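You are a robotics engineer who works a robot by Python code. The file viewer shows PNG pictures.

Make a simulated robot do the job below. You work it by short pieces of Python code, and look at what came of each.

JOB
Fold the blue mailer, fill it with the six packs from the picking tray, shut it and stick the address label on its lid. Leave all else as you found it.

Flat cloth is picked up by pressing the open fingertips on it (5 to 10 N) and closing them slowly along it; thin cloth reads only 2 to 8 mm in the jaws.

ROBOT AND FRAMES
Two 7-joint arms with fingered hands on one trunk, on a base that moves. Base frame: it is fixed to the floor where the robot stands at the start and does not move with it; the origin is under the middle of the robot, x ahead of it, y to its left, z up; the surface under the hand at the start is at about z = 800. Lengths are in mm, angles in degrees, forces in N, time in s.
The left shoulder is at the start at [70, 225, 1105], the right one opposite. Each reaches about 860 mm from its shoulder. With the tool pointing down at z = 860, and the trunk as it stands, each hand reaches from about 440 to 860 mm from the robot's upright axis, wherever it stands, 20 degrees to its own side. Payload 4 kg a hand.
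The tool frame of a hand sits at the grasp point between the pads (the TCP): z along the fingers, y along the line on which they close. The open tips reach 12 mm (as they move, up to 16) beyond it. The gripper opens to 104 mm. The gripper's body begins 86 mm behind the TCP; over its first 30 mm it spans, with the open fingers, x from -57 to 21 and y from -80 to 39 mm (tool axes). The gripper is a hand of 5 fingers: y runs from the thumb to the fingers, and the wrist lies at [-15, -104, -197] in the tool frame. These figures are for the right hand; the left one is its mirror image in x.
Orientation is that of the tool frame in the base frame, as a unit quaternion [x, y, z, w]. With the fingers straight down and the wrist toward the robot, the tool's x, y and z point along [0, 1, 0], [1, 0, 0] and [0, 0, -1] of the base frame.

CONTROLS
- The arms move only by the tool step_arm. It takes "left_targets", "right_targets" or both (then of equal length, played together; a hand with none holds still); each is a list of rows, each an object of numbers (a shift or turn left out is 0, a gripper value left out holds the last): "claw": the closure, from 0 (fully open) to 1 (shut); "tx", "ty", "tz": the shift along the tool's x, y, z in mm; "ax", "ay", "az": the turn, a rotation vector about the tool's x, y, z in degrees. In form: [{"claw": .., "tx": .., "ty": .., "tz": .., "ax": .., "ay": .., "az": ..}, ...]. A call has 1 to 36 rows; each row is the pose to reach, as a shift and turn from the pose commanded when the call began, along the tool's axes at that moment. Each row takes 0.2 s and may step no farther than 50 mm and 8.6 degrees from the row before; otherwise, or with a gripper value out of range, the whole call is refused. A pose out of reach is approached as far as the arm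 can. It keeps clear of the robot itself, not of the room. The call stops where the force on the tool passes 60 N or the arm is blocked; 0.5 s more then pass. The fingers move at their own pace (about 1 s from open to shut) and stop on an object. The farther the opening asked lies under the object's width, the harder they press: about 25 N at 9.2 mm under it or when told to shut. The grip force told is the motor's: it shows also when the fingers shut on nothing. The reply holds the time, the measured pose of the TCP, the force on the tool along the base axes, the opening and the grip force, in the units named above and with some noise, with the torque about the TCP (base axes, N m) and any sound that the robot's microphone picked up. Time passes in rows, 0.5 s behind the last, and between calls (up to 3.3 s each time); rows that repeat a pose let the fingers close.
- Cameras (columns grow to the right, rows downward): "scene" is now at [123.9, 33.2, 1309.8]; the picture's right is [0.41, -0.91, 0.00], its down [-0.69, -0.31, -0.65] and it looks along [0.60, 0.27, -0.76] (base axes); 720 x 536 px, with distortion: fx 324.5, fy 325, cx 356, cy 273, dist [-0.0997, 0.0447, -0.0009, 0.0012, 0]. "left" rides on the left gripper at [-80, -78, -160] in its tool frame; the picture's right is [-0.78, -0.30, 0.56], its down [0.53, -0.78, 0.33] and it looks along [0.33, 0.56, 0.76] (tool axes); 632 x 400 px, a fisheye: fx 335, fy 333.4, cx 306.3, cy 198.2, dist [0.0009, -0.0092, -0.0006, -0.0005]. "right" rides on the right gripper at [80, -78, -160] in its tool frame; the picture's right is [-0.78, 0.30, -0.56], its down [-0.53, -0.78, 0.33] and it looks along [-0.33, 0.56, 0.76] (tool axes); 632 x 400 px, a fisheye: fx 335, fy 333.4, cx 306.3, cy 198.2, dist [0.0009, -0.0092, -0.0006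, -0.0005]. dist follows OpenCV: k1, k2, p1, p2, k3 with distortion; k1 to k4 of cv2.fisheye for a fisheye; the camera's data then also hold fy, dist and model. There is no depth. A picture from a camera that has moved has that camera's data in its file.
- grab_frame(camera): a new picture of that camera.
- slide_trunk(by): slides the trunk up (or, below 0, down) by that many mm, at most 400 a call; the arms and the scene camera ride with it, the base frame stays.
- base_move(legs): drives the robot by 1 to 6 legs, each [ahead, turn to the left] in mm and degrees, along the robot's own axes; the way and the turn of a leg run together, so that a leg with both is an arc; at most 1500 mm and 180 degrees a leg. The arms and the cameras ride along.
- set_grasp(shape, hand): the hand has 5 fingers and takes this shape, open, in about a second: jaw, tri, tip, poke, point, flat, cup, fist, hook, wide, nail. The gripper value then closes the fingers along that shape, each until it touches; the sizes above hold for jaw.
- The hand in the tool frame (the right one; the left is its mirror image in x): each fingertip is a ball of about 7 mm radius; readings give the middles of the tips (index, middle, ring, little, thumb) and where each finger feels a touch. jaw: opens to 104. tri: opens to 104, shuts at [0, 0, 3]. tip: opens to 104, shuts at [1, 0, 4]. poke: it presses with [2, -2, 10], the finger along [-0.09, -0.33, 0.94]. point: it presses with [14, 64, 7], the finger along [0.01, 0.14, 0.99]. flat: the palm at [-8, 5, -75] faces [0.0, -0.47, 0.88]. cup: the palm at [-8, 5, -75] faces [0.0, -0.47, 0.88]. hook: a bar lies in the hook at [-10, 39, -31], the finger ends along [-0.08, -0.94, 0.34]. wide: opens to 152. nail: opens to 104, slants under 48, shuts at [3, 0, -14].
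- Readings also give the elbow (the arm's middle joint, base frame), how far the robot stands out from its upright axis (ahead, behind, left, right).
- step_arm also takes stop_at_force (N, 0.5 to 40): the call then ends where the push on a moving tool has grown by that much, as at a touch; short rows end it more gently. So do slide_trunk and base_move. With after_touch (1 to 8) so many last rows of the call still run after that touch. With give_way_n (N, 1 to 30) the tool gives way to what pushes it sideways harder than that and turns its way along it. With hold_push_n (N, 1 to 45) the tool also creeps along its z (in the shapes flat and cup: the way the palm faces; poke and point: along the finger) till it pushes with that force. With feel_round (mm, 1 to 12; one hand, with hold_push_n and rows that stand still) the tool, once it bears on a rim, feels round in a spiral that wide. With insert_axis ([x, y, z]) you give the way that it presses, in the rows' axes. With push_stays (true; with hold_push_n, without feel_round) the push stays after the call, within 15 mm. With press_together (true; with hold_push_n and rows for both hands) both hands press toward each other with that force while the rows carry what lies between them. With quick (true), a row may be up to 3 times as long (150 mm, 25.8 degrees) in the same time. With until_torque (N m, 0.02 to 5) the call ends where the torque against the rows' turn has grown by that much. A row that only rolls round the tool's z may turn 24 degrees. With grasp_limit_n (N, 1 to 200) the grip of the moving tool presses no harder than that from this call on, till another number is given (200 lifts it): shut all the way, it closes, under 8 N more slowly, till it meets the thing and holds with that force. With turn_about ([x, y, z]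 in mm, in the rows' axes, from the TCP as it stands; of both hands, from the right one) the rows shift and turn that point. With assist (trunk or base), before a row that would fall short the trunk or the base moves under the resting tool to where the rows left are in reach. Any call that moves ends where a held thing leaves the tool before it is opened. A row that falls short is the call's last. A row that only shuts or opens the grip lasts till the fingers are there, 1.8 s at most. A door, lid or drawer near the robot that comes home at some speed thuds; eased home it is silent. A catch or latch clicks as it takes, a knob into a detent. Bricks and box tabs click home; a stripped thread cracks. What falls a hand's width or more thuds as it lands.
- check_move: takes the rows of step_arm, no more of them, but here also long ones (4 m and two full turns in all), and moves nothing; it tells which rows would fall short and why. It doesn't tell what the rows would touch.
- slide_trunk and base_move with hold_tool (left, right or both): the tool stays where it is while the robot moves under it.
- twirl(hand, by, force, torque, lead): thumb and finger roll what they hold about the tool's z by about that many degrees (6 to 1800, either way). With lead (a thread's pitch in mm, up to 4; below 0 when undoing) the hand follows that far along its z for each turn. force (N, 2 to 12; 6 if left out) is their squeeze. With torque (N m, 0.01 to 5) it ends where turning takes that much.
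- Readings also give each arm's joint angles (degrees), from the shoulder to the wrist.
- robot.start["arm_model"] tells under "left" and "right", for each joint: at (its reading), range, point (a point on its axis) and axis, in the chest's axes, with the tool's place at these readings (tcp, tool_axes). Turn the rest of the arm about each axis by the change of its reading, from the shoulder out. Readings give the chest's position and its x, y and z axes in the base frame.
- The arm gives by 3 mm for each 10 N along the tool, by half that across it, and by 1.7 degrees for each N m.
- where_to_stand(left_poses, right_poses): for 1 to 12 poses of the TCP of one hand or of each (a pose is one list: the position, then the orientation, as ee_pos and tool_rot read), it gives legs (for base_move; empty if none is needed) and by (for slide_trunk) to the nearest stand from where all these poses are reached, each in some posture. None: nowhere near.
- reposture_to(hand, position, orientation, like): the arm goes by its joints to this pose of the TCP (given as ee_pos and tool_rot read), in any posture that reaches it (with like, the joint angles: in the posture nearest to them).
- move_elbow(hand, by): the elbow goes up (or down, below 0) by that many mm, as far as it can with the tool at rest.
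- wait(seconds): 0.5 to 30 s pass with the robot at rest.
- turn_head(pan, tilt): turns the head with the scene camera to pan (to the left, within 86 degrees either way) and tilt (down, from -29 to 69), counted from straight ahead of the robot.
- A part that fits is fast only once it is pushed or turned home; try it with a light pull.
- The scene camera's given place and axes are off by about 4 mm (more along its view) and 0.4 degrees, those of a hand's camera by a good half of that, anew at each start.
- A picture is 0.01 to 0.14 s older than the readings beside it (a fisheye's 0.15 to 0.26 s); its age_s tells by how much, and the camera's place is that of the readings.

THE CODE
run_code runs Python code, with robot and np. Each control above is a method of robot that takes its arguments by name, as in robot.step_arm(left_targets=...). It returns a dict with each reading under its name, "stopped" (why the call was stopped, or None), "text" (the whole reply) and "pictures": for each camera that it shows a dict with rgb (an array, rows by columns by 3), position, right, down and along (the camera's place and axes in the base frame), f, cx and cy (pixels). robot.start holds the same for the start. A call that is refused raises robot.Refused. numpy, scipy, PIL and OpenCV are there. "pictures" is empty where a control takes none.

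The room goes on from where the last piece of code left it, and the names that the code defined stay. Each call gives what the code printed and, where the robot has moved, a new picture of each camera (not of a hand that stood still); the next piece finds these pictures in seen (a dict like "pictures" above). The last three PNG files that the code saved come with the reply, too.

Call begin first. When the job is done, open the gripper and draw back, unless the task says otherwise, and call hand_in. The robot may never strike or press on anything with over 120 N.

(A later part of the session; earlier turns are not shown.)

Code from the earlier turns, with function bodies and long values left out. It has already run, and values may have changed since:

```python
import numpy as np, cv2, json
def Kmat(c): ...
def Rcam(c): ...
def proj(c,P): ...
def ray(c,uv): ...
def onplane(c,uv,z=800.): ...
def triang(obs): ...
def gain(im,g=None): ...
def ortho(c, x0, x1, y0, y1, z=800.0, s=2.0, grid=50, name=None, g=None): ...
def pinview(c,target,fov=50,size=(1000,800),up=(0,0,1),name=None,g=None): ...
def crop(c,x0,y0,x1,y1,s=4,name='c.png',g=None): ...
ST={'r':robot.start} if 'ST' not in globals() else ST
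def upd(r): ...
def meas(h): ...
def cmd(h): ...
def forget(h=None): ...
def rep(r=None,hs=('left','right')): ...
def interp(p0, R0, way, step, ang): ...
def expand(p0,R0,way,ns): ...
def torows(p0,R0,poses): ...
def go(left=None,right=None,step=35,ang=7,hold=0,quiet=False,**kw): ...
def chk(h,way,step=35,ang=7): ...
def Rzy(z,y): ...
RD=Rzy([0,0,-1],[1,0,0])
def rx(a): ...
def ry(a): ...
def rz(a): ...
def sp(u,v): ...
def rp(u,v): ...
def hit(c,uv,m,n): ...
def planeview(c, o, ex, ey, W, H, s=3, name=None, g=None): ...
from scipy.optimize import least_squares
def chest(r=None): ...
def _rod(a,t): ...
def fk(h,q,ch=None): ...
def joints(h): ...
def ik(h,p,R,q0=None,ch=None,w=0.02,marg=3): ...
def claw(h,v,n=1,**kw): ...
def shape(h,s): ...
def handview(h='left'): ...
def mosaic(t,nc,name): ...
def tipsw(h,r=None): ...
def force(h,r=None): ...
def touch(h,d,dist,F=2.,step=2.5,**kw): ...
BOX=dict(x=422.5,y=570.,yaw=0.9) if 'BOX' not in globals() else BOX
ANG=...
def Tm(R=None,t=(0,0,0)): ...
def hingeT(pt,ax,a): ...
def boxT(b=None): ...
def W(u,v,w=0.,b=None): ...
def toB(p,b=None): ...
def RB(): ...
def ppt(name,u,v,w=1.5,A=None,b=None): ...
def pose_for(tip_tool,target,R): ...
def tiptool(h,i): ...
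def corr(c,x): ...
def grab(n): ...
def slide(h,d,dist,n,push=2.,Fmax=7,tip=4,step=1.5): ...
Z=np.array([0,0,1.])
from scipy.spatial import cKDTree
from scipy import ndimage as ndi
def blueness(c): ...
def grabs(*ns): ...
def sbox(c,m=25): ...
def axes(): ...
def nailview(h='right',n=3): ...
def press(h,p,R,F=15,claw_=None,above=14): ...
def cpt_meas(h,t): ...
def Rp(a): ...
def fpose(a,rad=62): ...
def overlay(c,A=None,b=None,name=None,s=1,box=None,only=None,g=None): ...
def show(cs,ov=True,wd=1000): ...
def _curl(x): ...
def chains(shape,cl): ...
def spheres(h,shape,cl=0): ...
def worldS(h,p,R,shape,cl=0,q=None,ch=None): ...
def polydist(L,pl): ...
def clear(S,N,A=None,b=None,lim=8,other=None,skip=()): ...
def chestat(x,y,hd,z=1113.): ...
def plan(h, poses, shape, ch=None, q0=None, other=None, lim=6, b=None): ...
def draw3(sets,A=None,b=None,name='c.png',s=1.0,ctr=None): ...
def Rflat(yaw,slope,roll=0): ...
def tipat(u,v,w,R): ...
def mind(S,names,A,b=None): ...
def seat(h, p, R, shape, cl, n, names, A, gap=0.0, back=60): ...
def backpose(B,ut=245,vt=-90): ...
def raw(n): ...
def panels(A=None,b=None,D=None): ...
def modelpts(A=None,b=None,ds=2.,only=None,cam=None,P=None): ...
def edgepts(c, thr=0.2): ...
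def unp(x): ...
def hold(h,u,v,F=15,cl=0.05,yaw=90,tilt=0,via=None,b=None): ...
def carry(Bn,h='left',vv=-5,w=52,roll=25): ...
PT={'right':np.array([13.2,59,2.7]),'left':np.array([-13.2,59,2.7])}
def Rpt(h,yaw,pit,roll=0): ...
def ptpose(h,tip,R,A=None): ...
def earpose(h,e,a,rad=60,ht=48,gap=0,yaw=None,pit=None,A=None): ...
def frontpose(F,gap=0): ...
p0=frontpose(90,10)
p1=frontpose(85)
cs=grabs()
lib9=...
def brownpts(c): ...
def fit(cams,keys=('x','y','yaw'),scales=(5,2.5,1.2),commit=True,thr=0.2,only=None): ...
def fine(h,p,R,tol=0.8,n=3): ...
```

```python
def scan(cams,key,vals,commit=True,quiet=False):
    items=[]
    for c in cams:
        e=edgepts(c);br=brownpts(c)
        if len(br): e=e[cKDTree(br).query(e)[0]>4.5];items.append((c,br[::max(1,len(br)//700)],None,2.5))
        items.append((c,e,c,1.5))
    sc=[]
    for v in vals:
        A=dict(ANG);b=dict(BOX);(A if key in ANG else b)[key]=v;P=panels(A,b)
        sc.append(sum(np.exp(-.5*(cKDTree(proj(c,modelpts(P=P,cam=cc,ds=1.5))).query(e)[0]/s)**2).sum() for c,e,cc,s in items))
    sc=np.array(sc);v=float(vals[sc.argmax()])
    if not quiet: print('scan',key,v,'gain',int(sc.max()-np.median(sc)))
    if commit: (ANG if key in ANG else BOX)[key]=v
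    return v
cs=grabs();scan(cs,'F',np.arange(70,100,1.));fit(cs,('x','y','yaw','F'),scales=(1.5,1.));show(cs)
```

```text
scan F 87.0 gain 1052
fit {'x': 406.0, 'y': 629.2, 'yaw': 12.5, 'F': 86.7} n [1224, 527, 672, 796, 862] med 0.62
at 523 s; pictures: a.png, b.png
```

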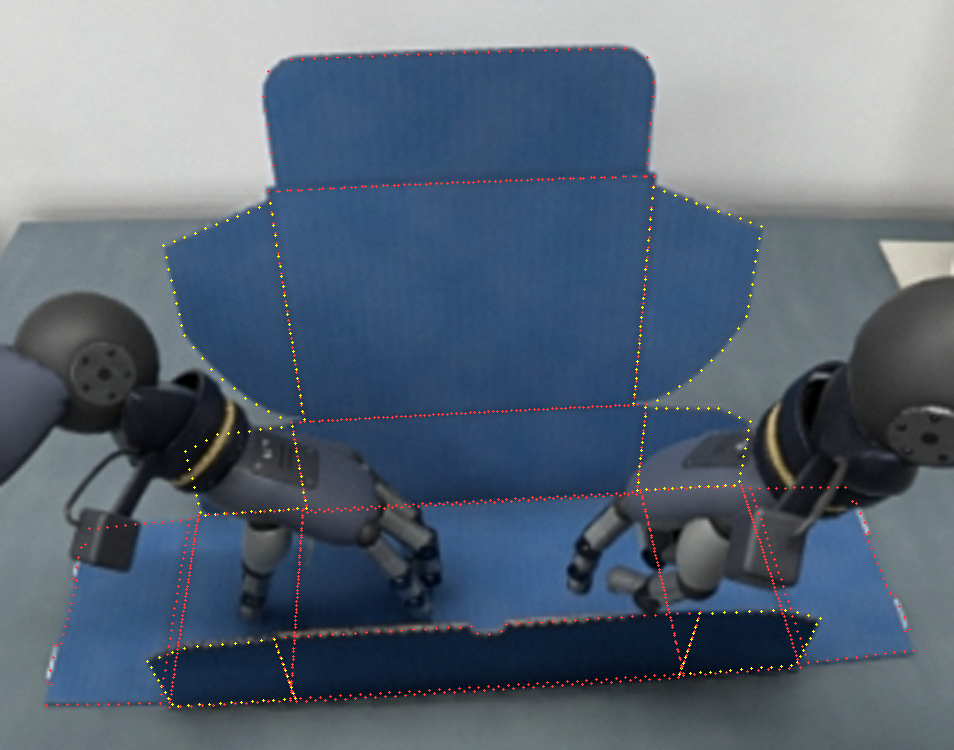

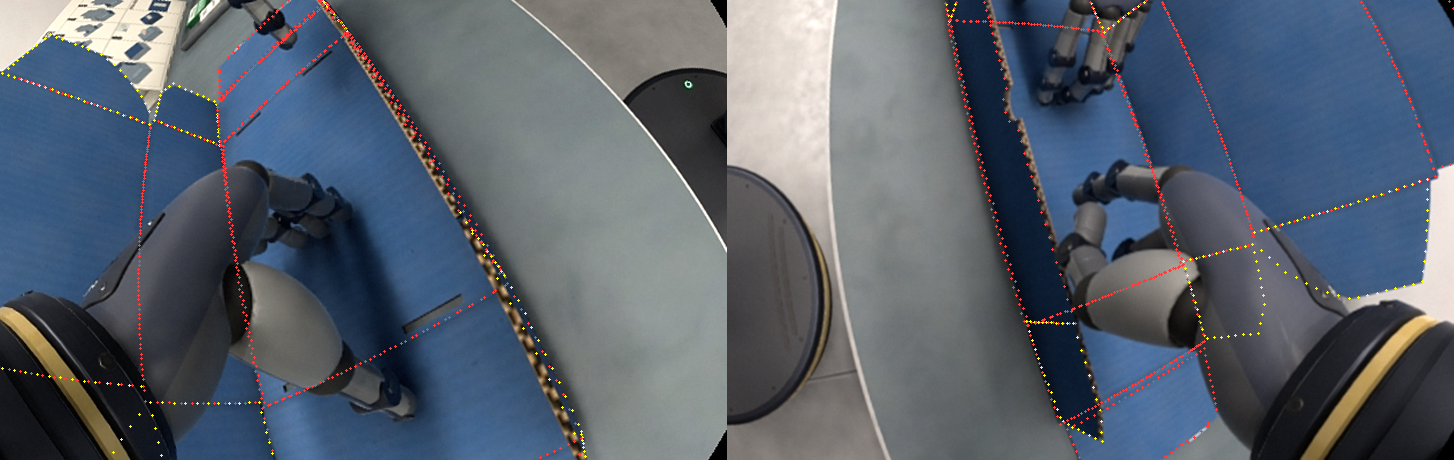

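```python
def unhold(h,up=110,dv=0,du=0):
    forget(h);p,R=meas(h);U,V=axes()
    go(**{h:[(p+Z*15,R),(p+Z*up+V*dv+U*du,R)]},step=20,quiet=True)
r=go(right=[(p0[0]+Z*60,p0[1]),(W(-20,-290,140),rz(BOX['yaw']+75)*ry(-25)*RD)],step=25,quiet=True)
unhold('left',du=-20,dv=30)
r=upd(robot.base_move(legs=[[45,0]]));forget();print(r['robot x, y, heading'])
cs=grabs();fit(cs,('x','y','yaw'))
hold('left',-15,95,F=12)
cs=grabs();fit(cs,('x','y','yaw','B','lid'));U,V=axes()
R=Rpt('right',88,45)
def lidpose(B,v,gap):
    A=dict(B=B);T=panels(A)['lid'][0]
    p=seat('right',pose_for(PT['right'],(T@[225,v,-8,1])[:3],R),R,'point',0,T[:3,2],['lid'],A,gap=gap,back=30)
    return (p,R,0,A)
l1=lidpose(80,-102,12);l0=(l1[0]-V*110,R,0,dict(B=80));l2=lidpose(88,-102,0)
plan('right',[l0,l1,l2],'point',other=worldS('left',*meas('left'),'jaw',.05,joints('left')))
print(chk('right',[l0[:2],l1[:2],l2[:2]]))
```

```text
[-66.2, 555.8, 8.0]
fit {'x': 402.3, 'y': 629.8, 'yaw': 12.2} n [1323, 735, 881, 1283, 324] med 0.83
hold left [-19.1  39.3  11.2  -1.8  39.4  10.3 -12.2 152.8   8.9] [-0.9, 2.5, 12.3] None
fit {'x': 404.7, 'y': 629.7, 'yaw': 12.3, 'B': 79.3, 'lid': 0.6} n [1462, 707, 894, 3, 735, 350] med 0.59
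[594, 409, 901] [73, 23, -40, 7, 123, -107, -104] ERR 5 
[571, 516, 901] [60, 24, -38, 42, 126, -88, -88]  
[540, 510, 906] [53, 30, -37, 57, 127, -84, -83]  lid:idx2=0 lid:idx3=0 dR:idx1=3 dR:idx2=0 dR:idx3=0 dR:palm=6 dR:thb2=2 dR:thb3=-1
right hand would fall short: row 1 (row 1: the arm is stretched; short by 4.0 mm and 1.0 degrees; another posture of the arm reaches the last pose; with assist the robot looks for a place from which the rows are in reach)
right fingertips at the last pose, as now bent (base frame): [[517.0, 551.0, 951.0], [555.0, 466.0, 942.0], [572.0, 463.0, 944.0], [584.0, 463.0, 946.0], [521.0, 509.0, 947.0]]
at 534 s; pictures: scene, right, left
```

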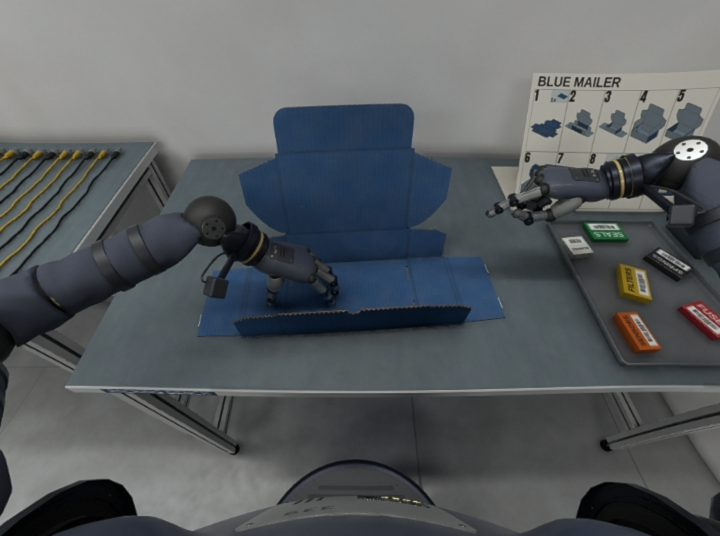

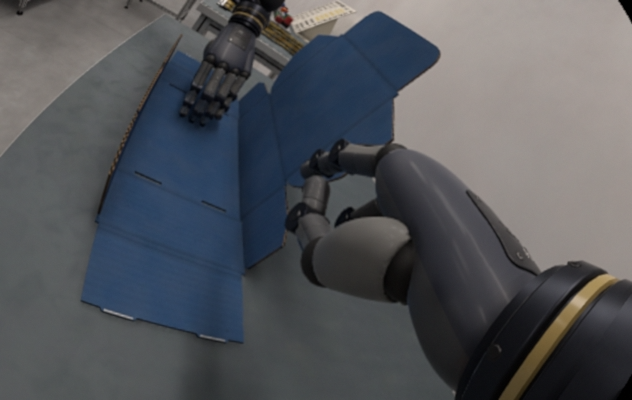

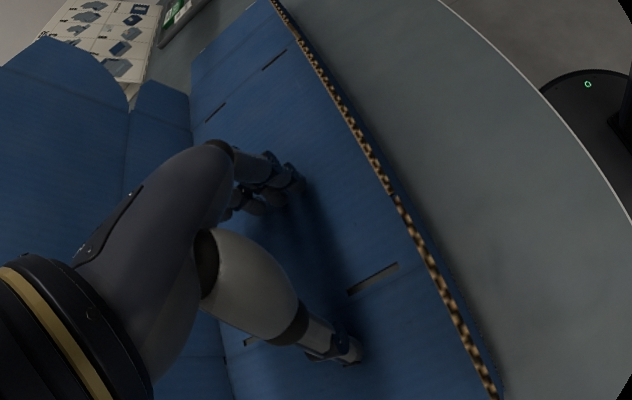

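```python
R0_=Rpt('right',76,45)
t1=l1[0]+R.apply(PT['right'])
l0=(pose_for(PT['right'],t1-V*100-U*5,R0_),R0_,0,dict(B=80))
l05=(pose_for(PT['right'],t1-V*50,Rpt('right',85,45)),Rpt('right',85,45),0,dict(B=80))
plan('right',[l0,l05],'point')
r=go(right=[l0[:2],l05[:2],l1[:2]],step=15,hold=2,quiet=True)
r=go(right=[l2[:2]],step=3,hold=3);print(fine('right',*l2[:2]))
r=go(right=[l1[:2],l05[:2],l0[:2]],step=15,hold=3,quiet=True)
cs=grabs();scan(cs,'B',np.arange(76,96,1.));fit(cs,('x','y','yaw','B','lid','dR','F'),scales=(2.5,1.2));show(cs)
```

```text
[578, 414, 901] [52, 37, -31, 52, 128, -83, -85]  
[579, 467, 901] [59, 28, -36, 40, 126, -91, -89]  
t=540.6 stopped=None
  right p=[538.5 510.3 906.2] F=[-0.3  0.3 -0.1] w=95.8 g=0.0
  | left_mean force: [-2.53, 3.13, 12.59]
  | left_still pressing with: 12
  | left_touch: [-, [8.0, 59.3, 12.1], -, -, [-2.5, -57.4, 9.2]]
  | right_mean force: [0.25, -0.07, 0.17]
  | right joints allow a turn about the tool's z of: [260.0, -50.0]
[-0.1 -0.2 -0.5]
scan B 89.0 gain 905
fit {'x': 405.3, 'y': 629.0, 'yaw': 12.4, 'B': 89.0, 'lid': 0.7, 'dR': 10.4, 'F': 86.4} n [1451, 736, 634, 9, 728, 362] med 0.49
at 547 s; pictures: scene, right, left, a.png, b.png
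```

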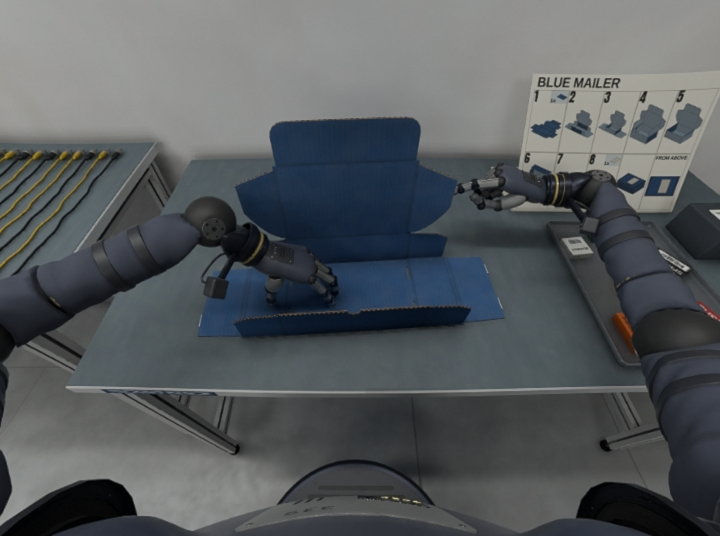

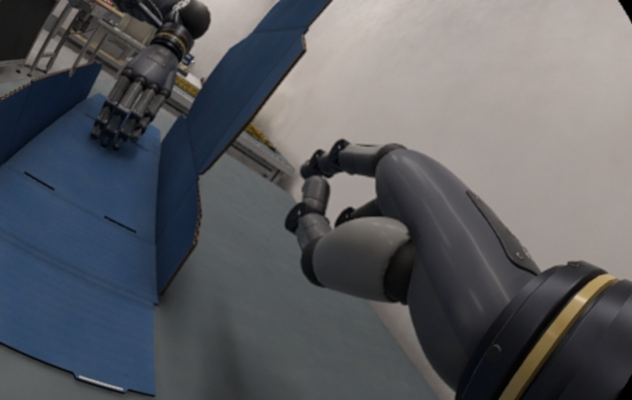

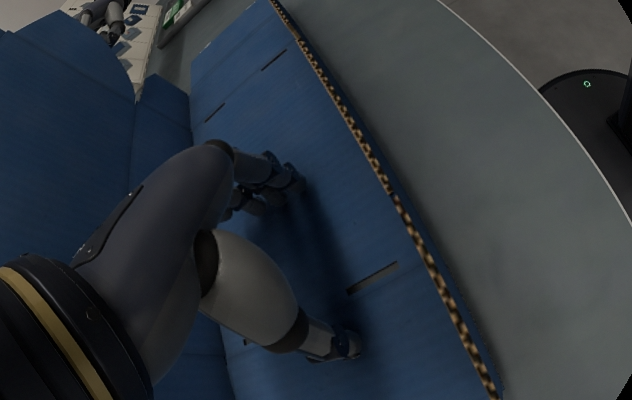

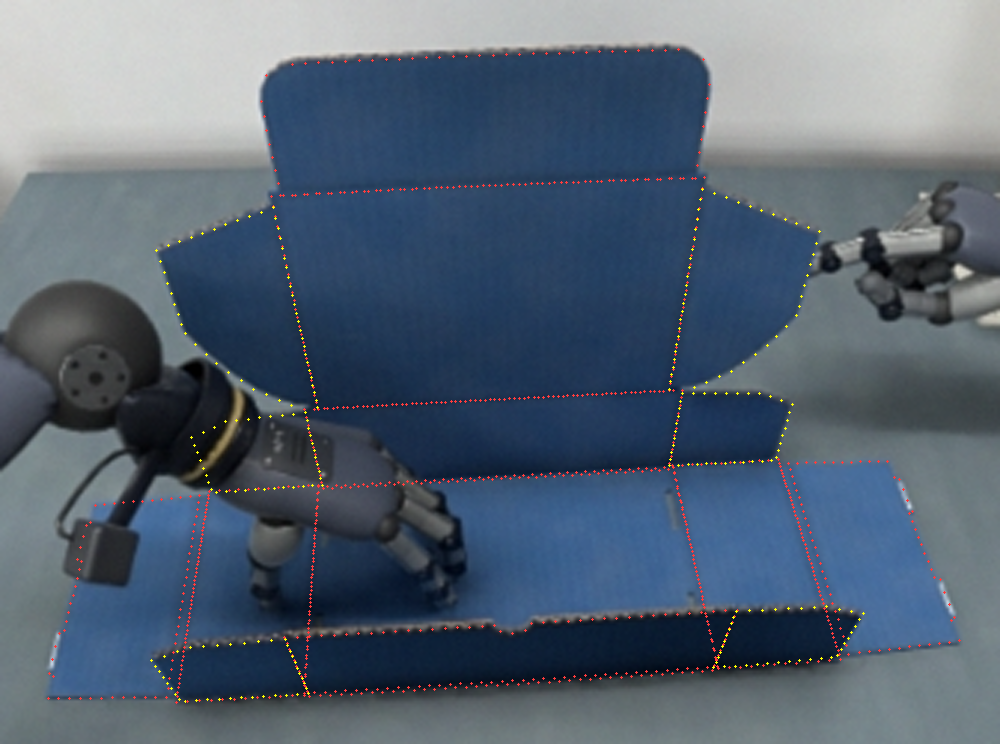

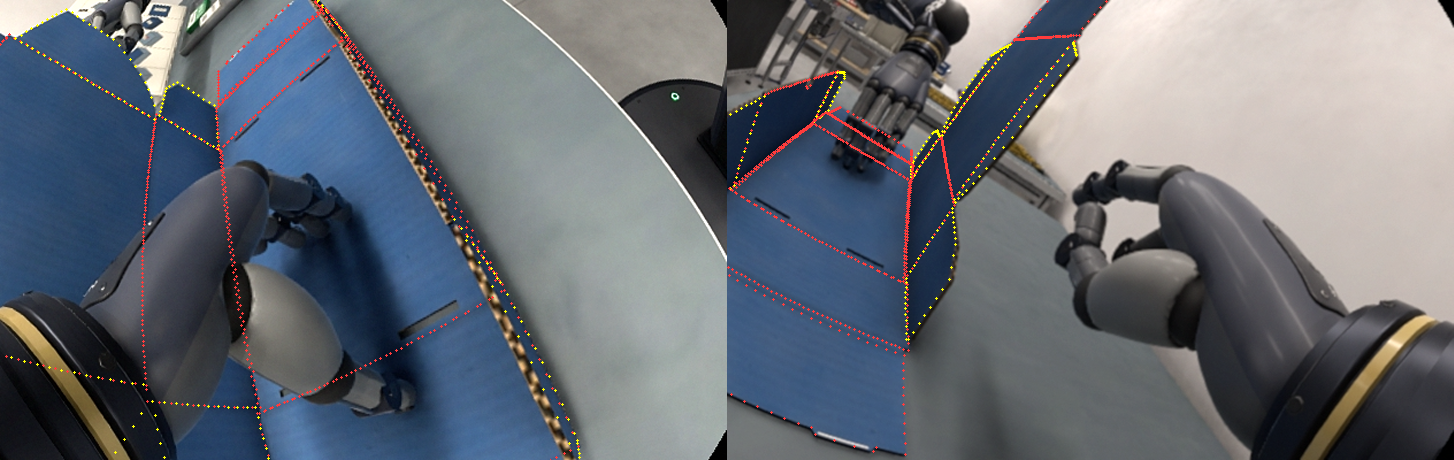

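```python
U,V=axes()
def foldear(h,e,peak,start=0,**kw):
    s=-1 if h=='right' else 1
    angs=[a for a in range(start,int(peak),12)]+[peak]
    P=[earpose(h,e,a,**kw) for a in angs];pre=earpose(h,e,start,gap=10,**kw)
    out=(pre[0]+V*s*45,pre[1],0,pre[3])
    o='left' if h=='right' else 'right'
    plan(h,[out,pre,P[len(P)//2],P[-1]],'point',other=worldS(o,*meas(o),ST['r'][o+'_shape'],.05,joints(o)),lim=3)
    go(**{h:[(out[0]+Z*40,out[1]),out[:2],pre[:2]]},step=20,quiet=True)
    r=go(**{h:[p[:2] for p in P]},step=7,hold=3,quiet=True);print('peak',force(h),r.get(h+'_touch'),r['stopped'])
    c=grab(h);k=e+('R' if h=='right' else 'L')
    back=[earpose(h,e,a,**kw) for a in (peak-15,peak-30,peak-45,peak-60)]
    go(**{h:[p[:2] for p in back]+[(back[-1][0]+V*s*50+Z*30,back[-1][1])]},step=12,hold=3,quiet=True)
    cs=grabs();scan(cs,k,np.arange(50,110,1.5));fit(cs,('x','y','yaw','B','F',k),scales=(2.5,1.2));return cs
cs=foldear('right','eB',118,ht=42);show(cs)
```

```text
[578, 381, 817] [70, 23, -45, 7, 112, -105, -113] ERR 6 
[568, 425, 817] [63, 25, -43, 26, 115, -99, -102]  
[493, 429, 818] [41, 43, -38, 72, 120, -79, -83]  eBR:idx3=0
[467, 482, 818] [36, 44, -38, 86, 116, -65, -73]  eBR:idx3=0
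peak [-0.2 -0.4  0.1] [[10.6, 69.5, 5.1], None, None, None, None] None
scan eBR 86.0 gain 69
fit {'x': 403.6, 'y': 629.1, 'yaw': 11.4, 'B': 88.2, 'F': 86.1, 'eBR': 88.2} n [1471, 705, 883, 6, 746, 268] med 0.58
at 561 s; pictures: scene, right, a.png, b.png
```

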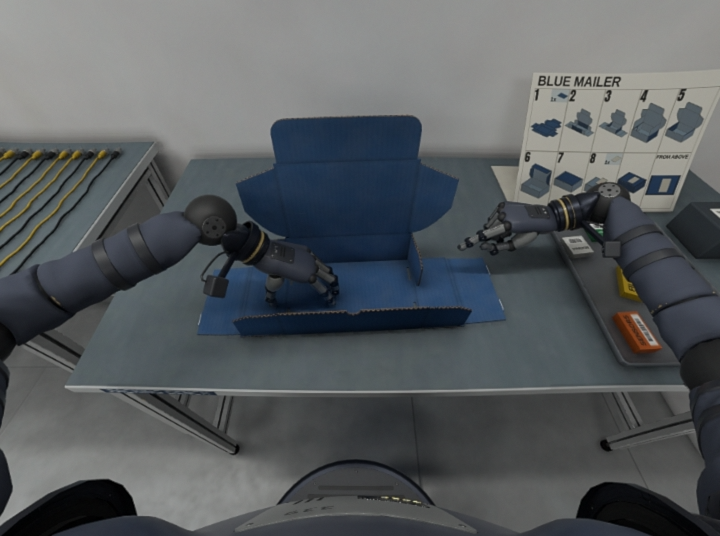

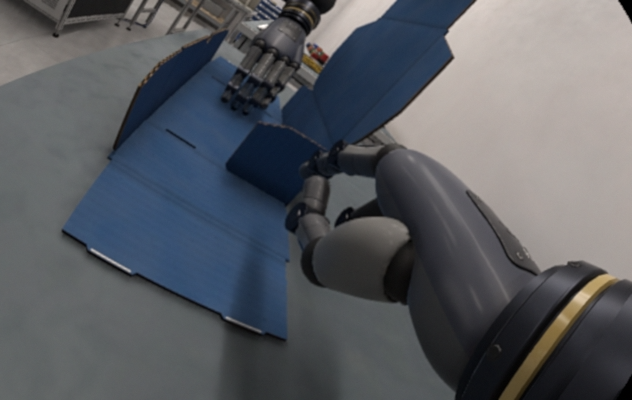

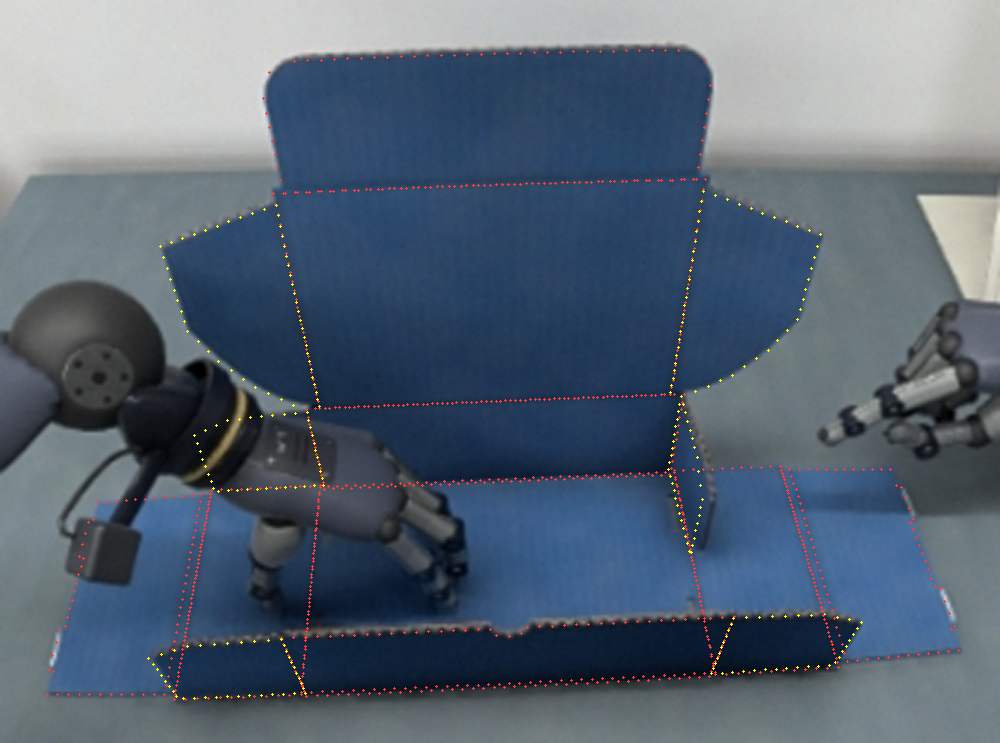

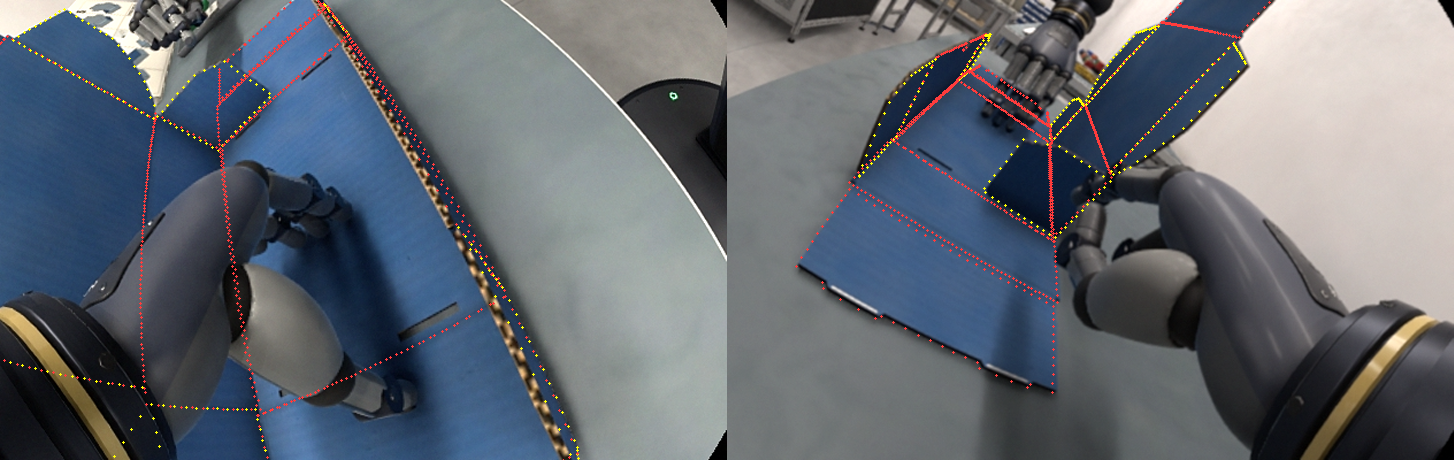

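```python
ANG['eBR']=82;U,V=axes()
go(right=[(W(-60,-290,90),Rpt('right',65,30))],quiet=True)
cs=foldear('right','eF',121,ht=42);show(cs)
```

```text
[343, 332, 815] [-38, 69, 15, 116, 135, -43, -85]  
[334, 376, 815] [-31, 72, 5, 122, 131, -34, -80]  
[416, 423, 820] [18, 52, -22, 100, 116, -65, -72]  eFR:idx3=0
[415, 475, 821] [26, 45, -29, 96, 112, -70, -71]  eFR:idx3=0
peak [ 0.4 -0.7  0. ] [[19.1, 67.8, 4.7], None, None, None, None] None
scan eFR 96.5 gain 12
fit {'x': 404.8, 'y': 630.0, 'yaw': 11.4, 'B': 88.3, 'F': 86.9, 'eFR': 97.1} n [1419, 714, 1018, 6, 755, 98] med 0.73
at 578 s; pictures: scene, right, a.png, b.png
```

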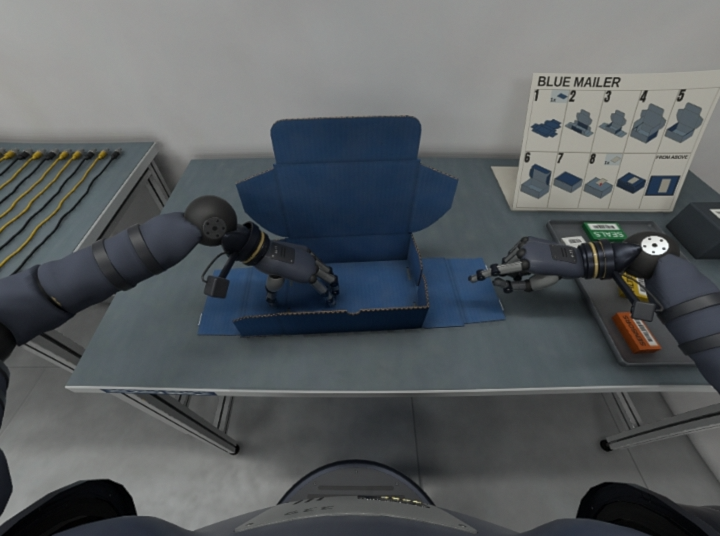

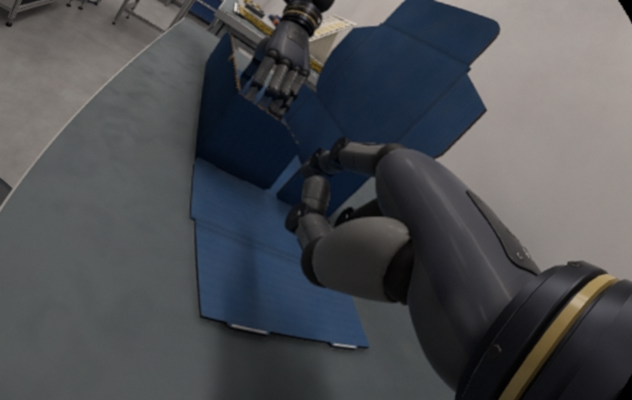

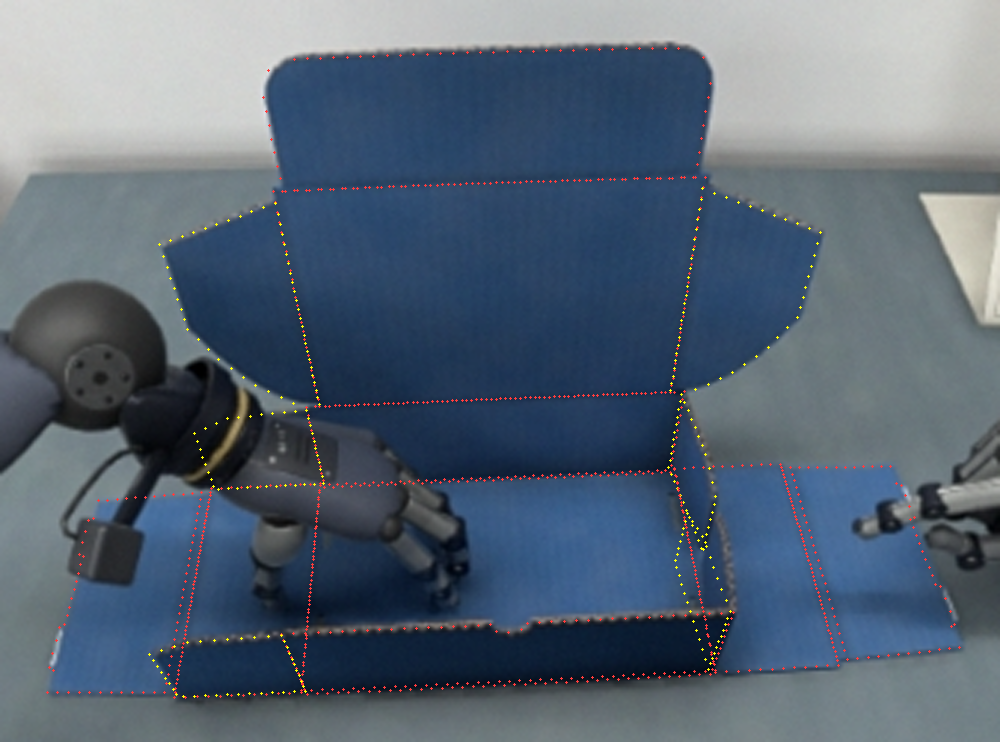

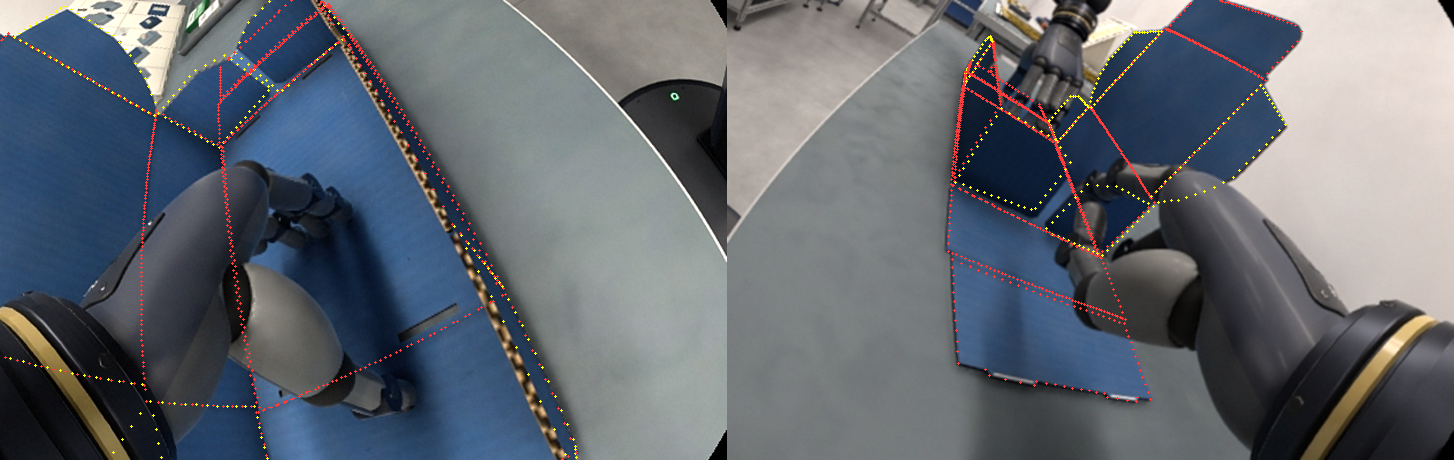

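```python
ANG['eFR']=83;U,V=axes()
go(right=[(W(-25,-260,150),rz(BOX['yaw']+85)*RD)],quiet=True)
shape('right','jaw')
unhold('left',up=125,du=-10,dv=20)
go(left=[(W(-10,290,130),Rpt('left',80,25))],quiet=True);shape('left','point')
hold('right',-15,-55,F=12,cl=.35,via=[(W(-20,-150,150),rz(BOX['yaw']+90)*RD,.35)])
cs=grabs();fit(cs,('x','y','yaw','B','F'));U,V=axes()
plan('left',[earpose('left','eB',a,ht=42) for a in (0,60,121)]+[earpose('left','eF',a,ht=42) for a in (0,30,60,121)],'point')
show(cs)
```

```text
hold right [-21.  -13.9  10.4  -4.8 -13.4  11.  -15.5 -93.9  10.9] [0.5, 0.0, 11.9] None
fit {'x': 404.6, 'y': 630.1, 'yaw': 11.5, 'B': 88.1, 'F': 87.7} n [1442, 807, 543, 34, 274, 587] med 0.63
[462, 881, 817] [54, 46, -56, 58, 134, -81, -94]  eBL:idx2=0 eBL:idx3=0
[405, 848, 818] [43, 60, -55, 86, 137, -60, -87]  eBL:idx3=0
[404, 787, 819] [43, 60, -58, 97, 132, -45, -77]  eBL:idx3=0
[253, 839, 816] [106, 99, -144, 128, 161, -18, -107]  eFL:idx2=6 eFL:idx3=0
[291, 845, 818] [8, 87, -40, 118, 161, -27, -104]  eFL:idx3=0
[327, 833, 819] [23, 76, -46, 110, 143, -39, -88]  eFL:idx3=0
[357, 776, 819] [36, 63, -53, 104, 131, -47, -78]  eFL:idx3=0
at 596 s; pictures: scene, right, left, a.png, b.png
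```

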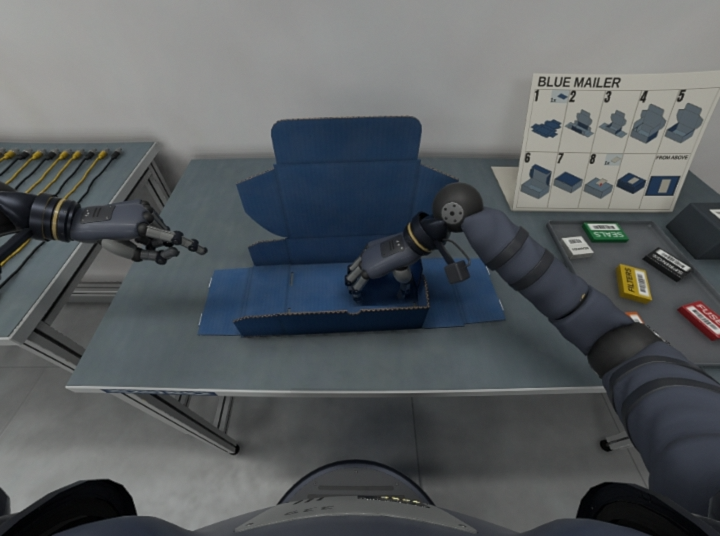

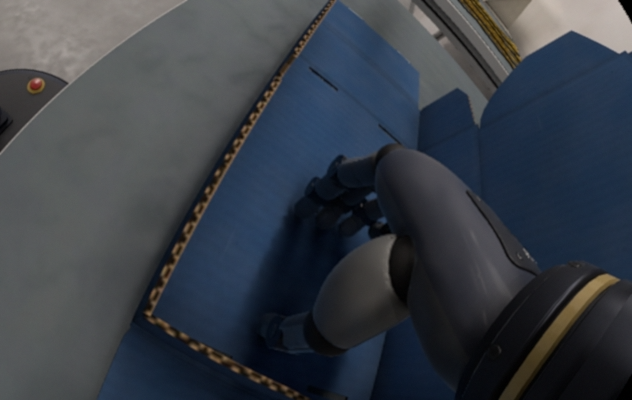

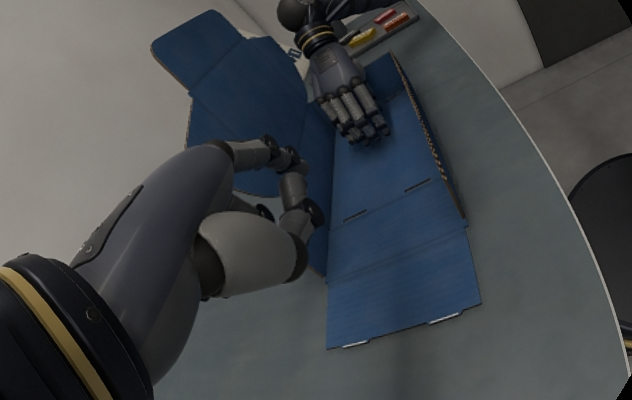

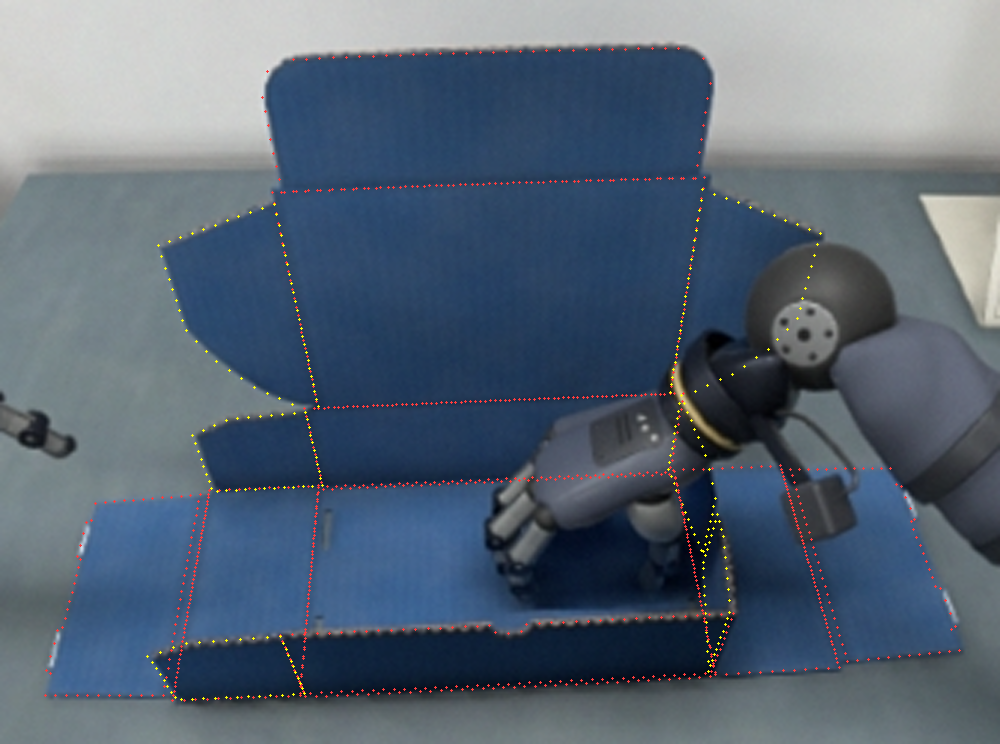

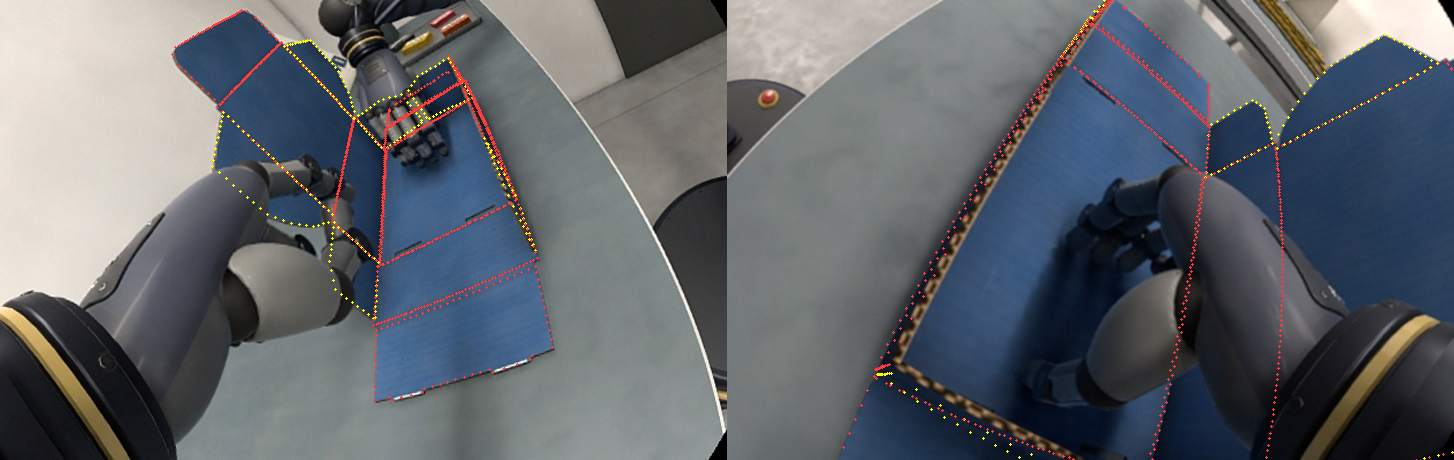

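```python
cs=foldear('left','eB',121,ht=42);print(ANG['eBL']);ANG['eBL']=83
for yaw,pit in((55,5),(70,8)):
    plan('left',[earpose('left','eF',a,ht=52,yaw=yaw,pit=pit) for a in (0,30,60,90,121)],'point')
show(cs)
```

```text
[463, 927, 816] [57, 45, -56, 46, 134, -89, -99]  
[472, 883, 816] [56, 44, -56, 54, 134, -82, -95]  
[399, 837, 819] [42, 61, -55, 89, 137, -57, -85]  eBL:idx3=0
[404, 787, 819] [43, 60, -58, 97, 132, -45, -77]  eBL:idx3=0
peak [-0.2  0.8  0.2] [[-10.2, 67.6, 6.2], None, None, None, None] None
scan eBL 83.0 gain 92
fit {'x': 404.8, 'y': 630.3, 'yaw': 11.5, 'B': 86.9, 'F': 87.4, 'eBL': 85.0} n [1444, 560, 524, 33, 1094, 658] med 0.65
85.0170297681445
[244, 841, 851] [38, 95, -58, 140, 80, -33, -5]  eFL:idx2=4 eFL:idx3=0
[275, 844, 853] [40, 88, -56, 135, 82, -38, -6]  eFL:idx3=0
[304, 831, 854] [43, 81, -55, 132, 79, -44, -3]  eFL:idx3=0
[322, 805, 854] [45, 73, -56, 131, 73, -49, 3]  eFL:idx3=0
[325, 773, 854] [46, 67, -56, 132, 67, -53, 10]  eFL:idx2=4 eFL:idx3=0
[258, 848, 848] [35, 91, -53, 130, 108, -37, -42]  eFL:idx2=3 eFL:idx3=0
[290, 851, 849] [38, 84, -52, 125, 106, -43, -40]  eFL:idx3=0
[318, 838, 851] [41, 77, -52, 122, 101, -47, -35]  eFL:idx3=0
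[336, 812, 851] [44, 71, -53, 121, 94, -50, -28]  eFL:idx3=0
[339, 779, 851] [46, 66, -55, 123, 87, -51, -20]  eFL:idx3=0
at 608 s; pictures: scene, left, a.png, b.png
```

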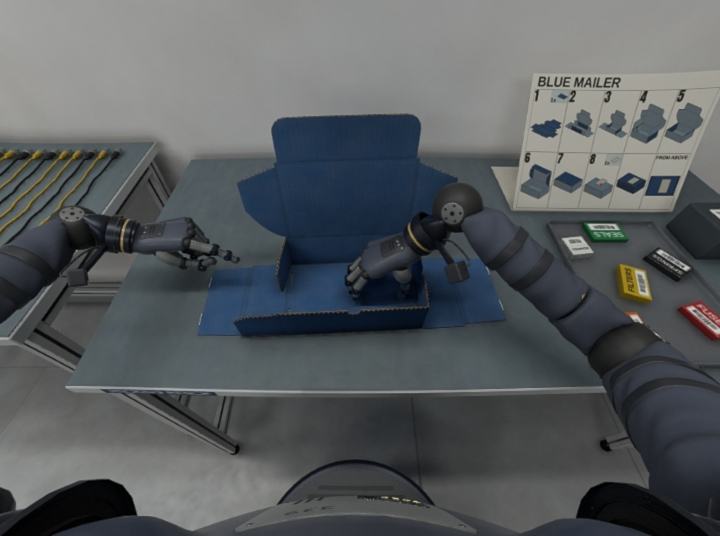

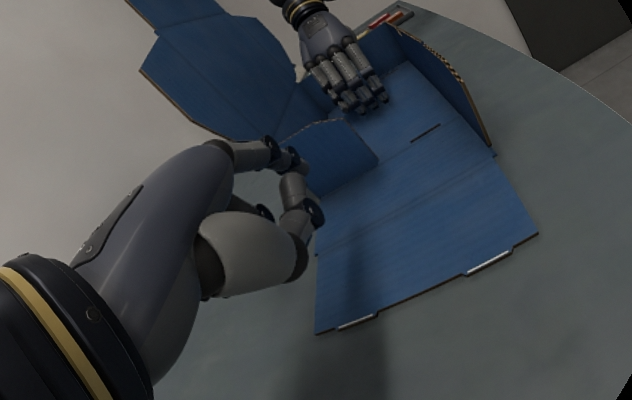

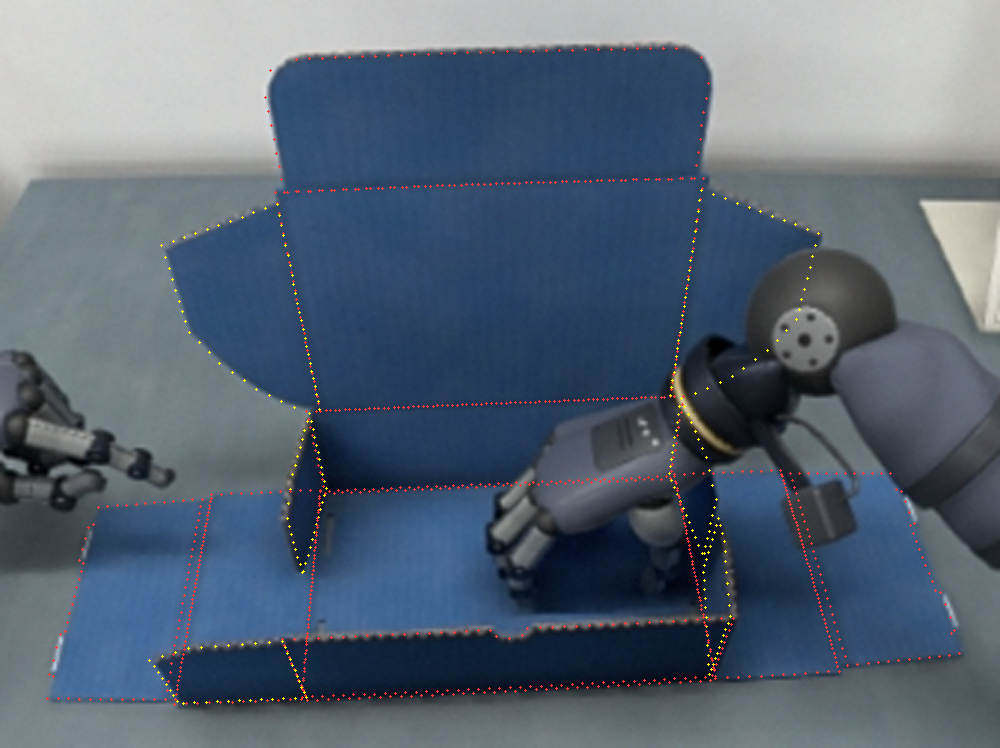

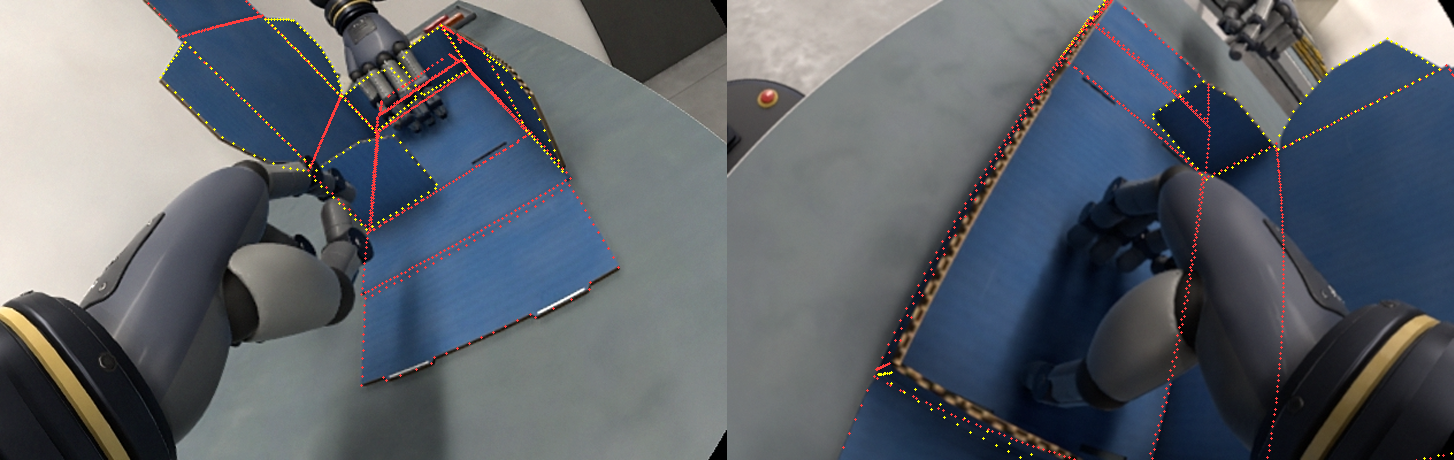

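```python
U,V=axes()
go(left=[(W(-40,290,110),Rpt('left',70,8))],quiet=True)
cs=foldear('left','eF',121,ht=50,yaw=70,pit=8);print(ANG['eFL']);ANG['eFL']=83;show(cs)
```

```text
[240, 890, 846] [39, 98, -61, 127, 123, -37, -61]  
[249, 846, 846] [40, 92, -59, 132, 108, -36, -43]  
[327, 829, 849] [48, 75, -59, 121, 99, -46, -33]  eFL:idx3=0
[339, 779, 849] [51, 67, -61, 123, 88, -48, -20]  eFL:idx3=0
peak [0.1 0.4 0.1] [[-18.8, 68.4, 5.3], None, None, None, None] None
scan eFL 78.5 gain 98
fit {'x': 403.9, 'y': 629.8, 'yaw': 11.5, 'B': 86.7, 'F': 89.0, 'eFL': 78.7} n [1403, 1118, 694, 31, 147, 617] med 0.70
78.67211531285999
at 621 s; pictures: scene, left, a.png, b.png
```

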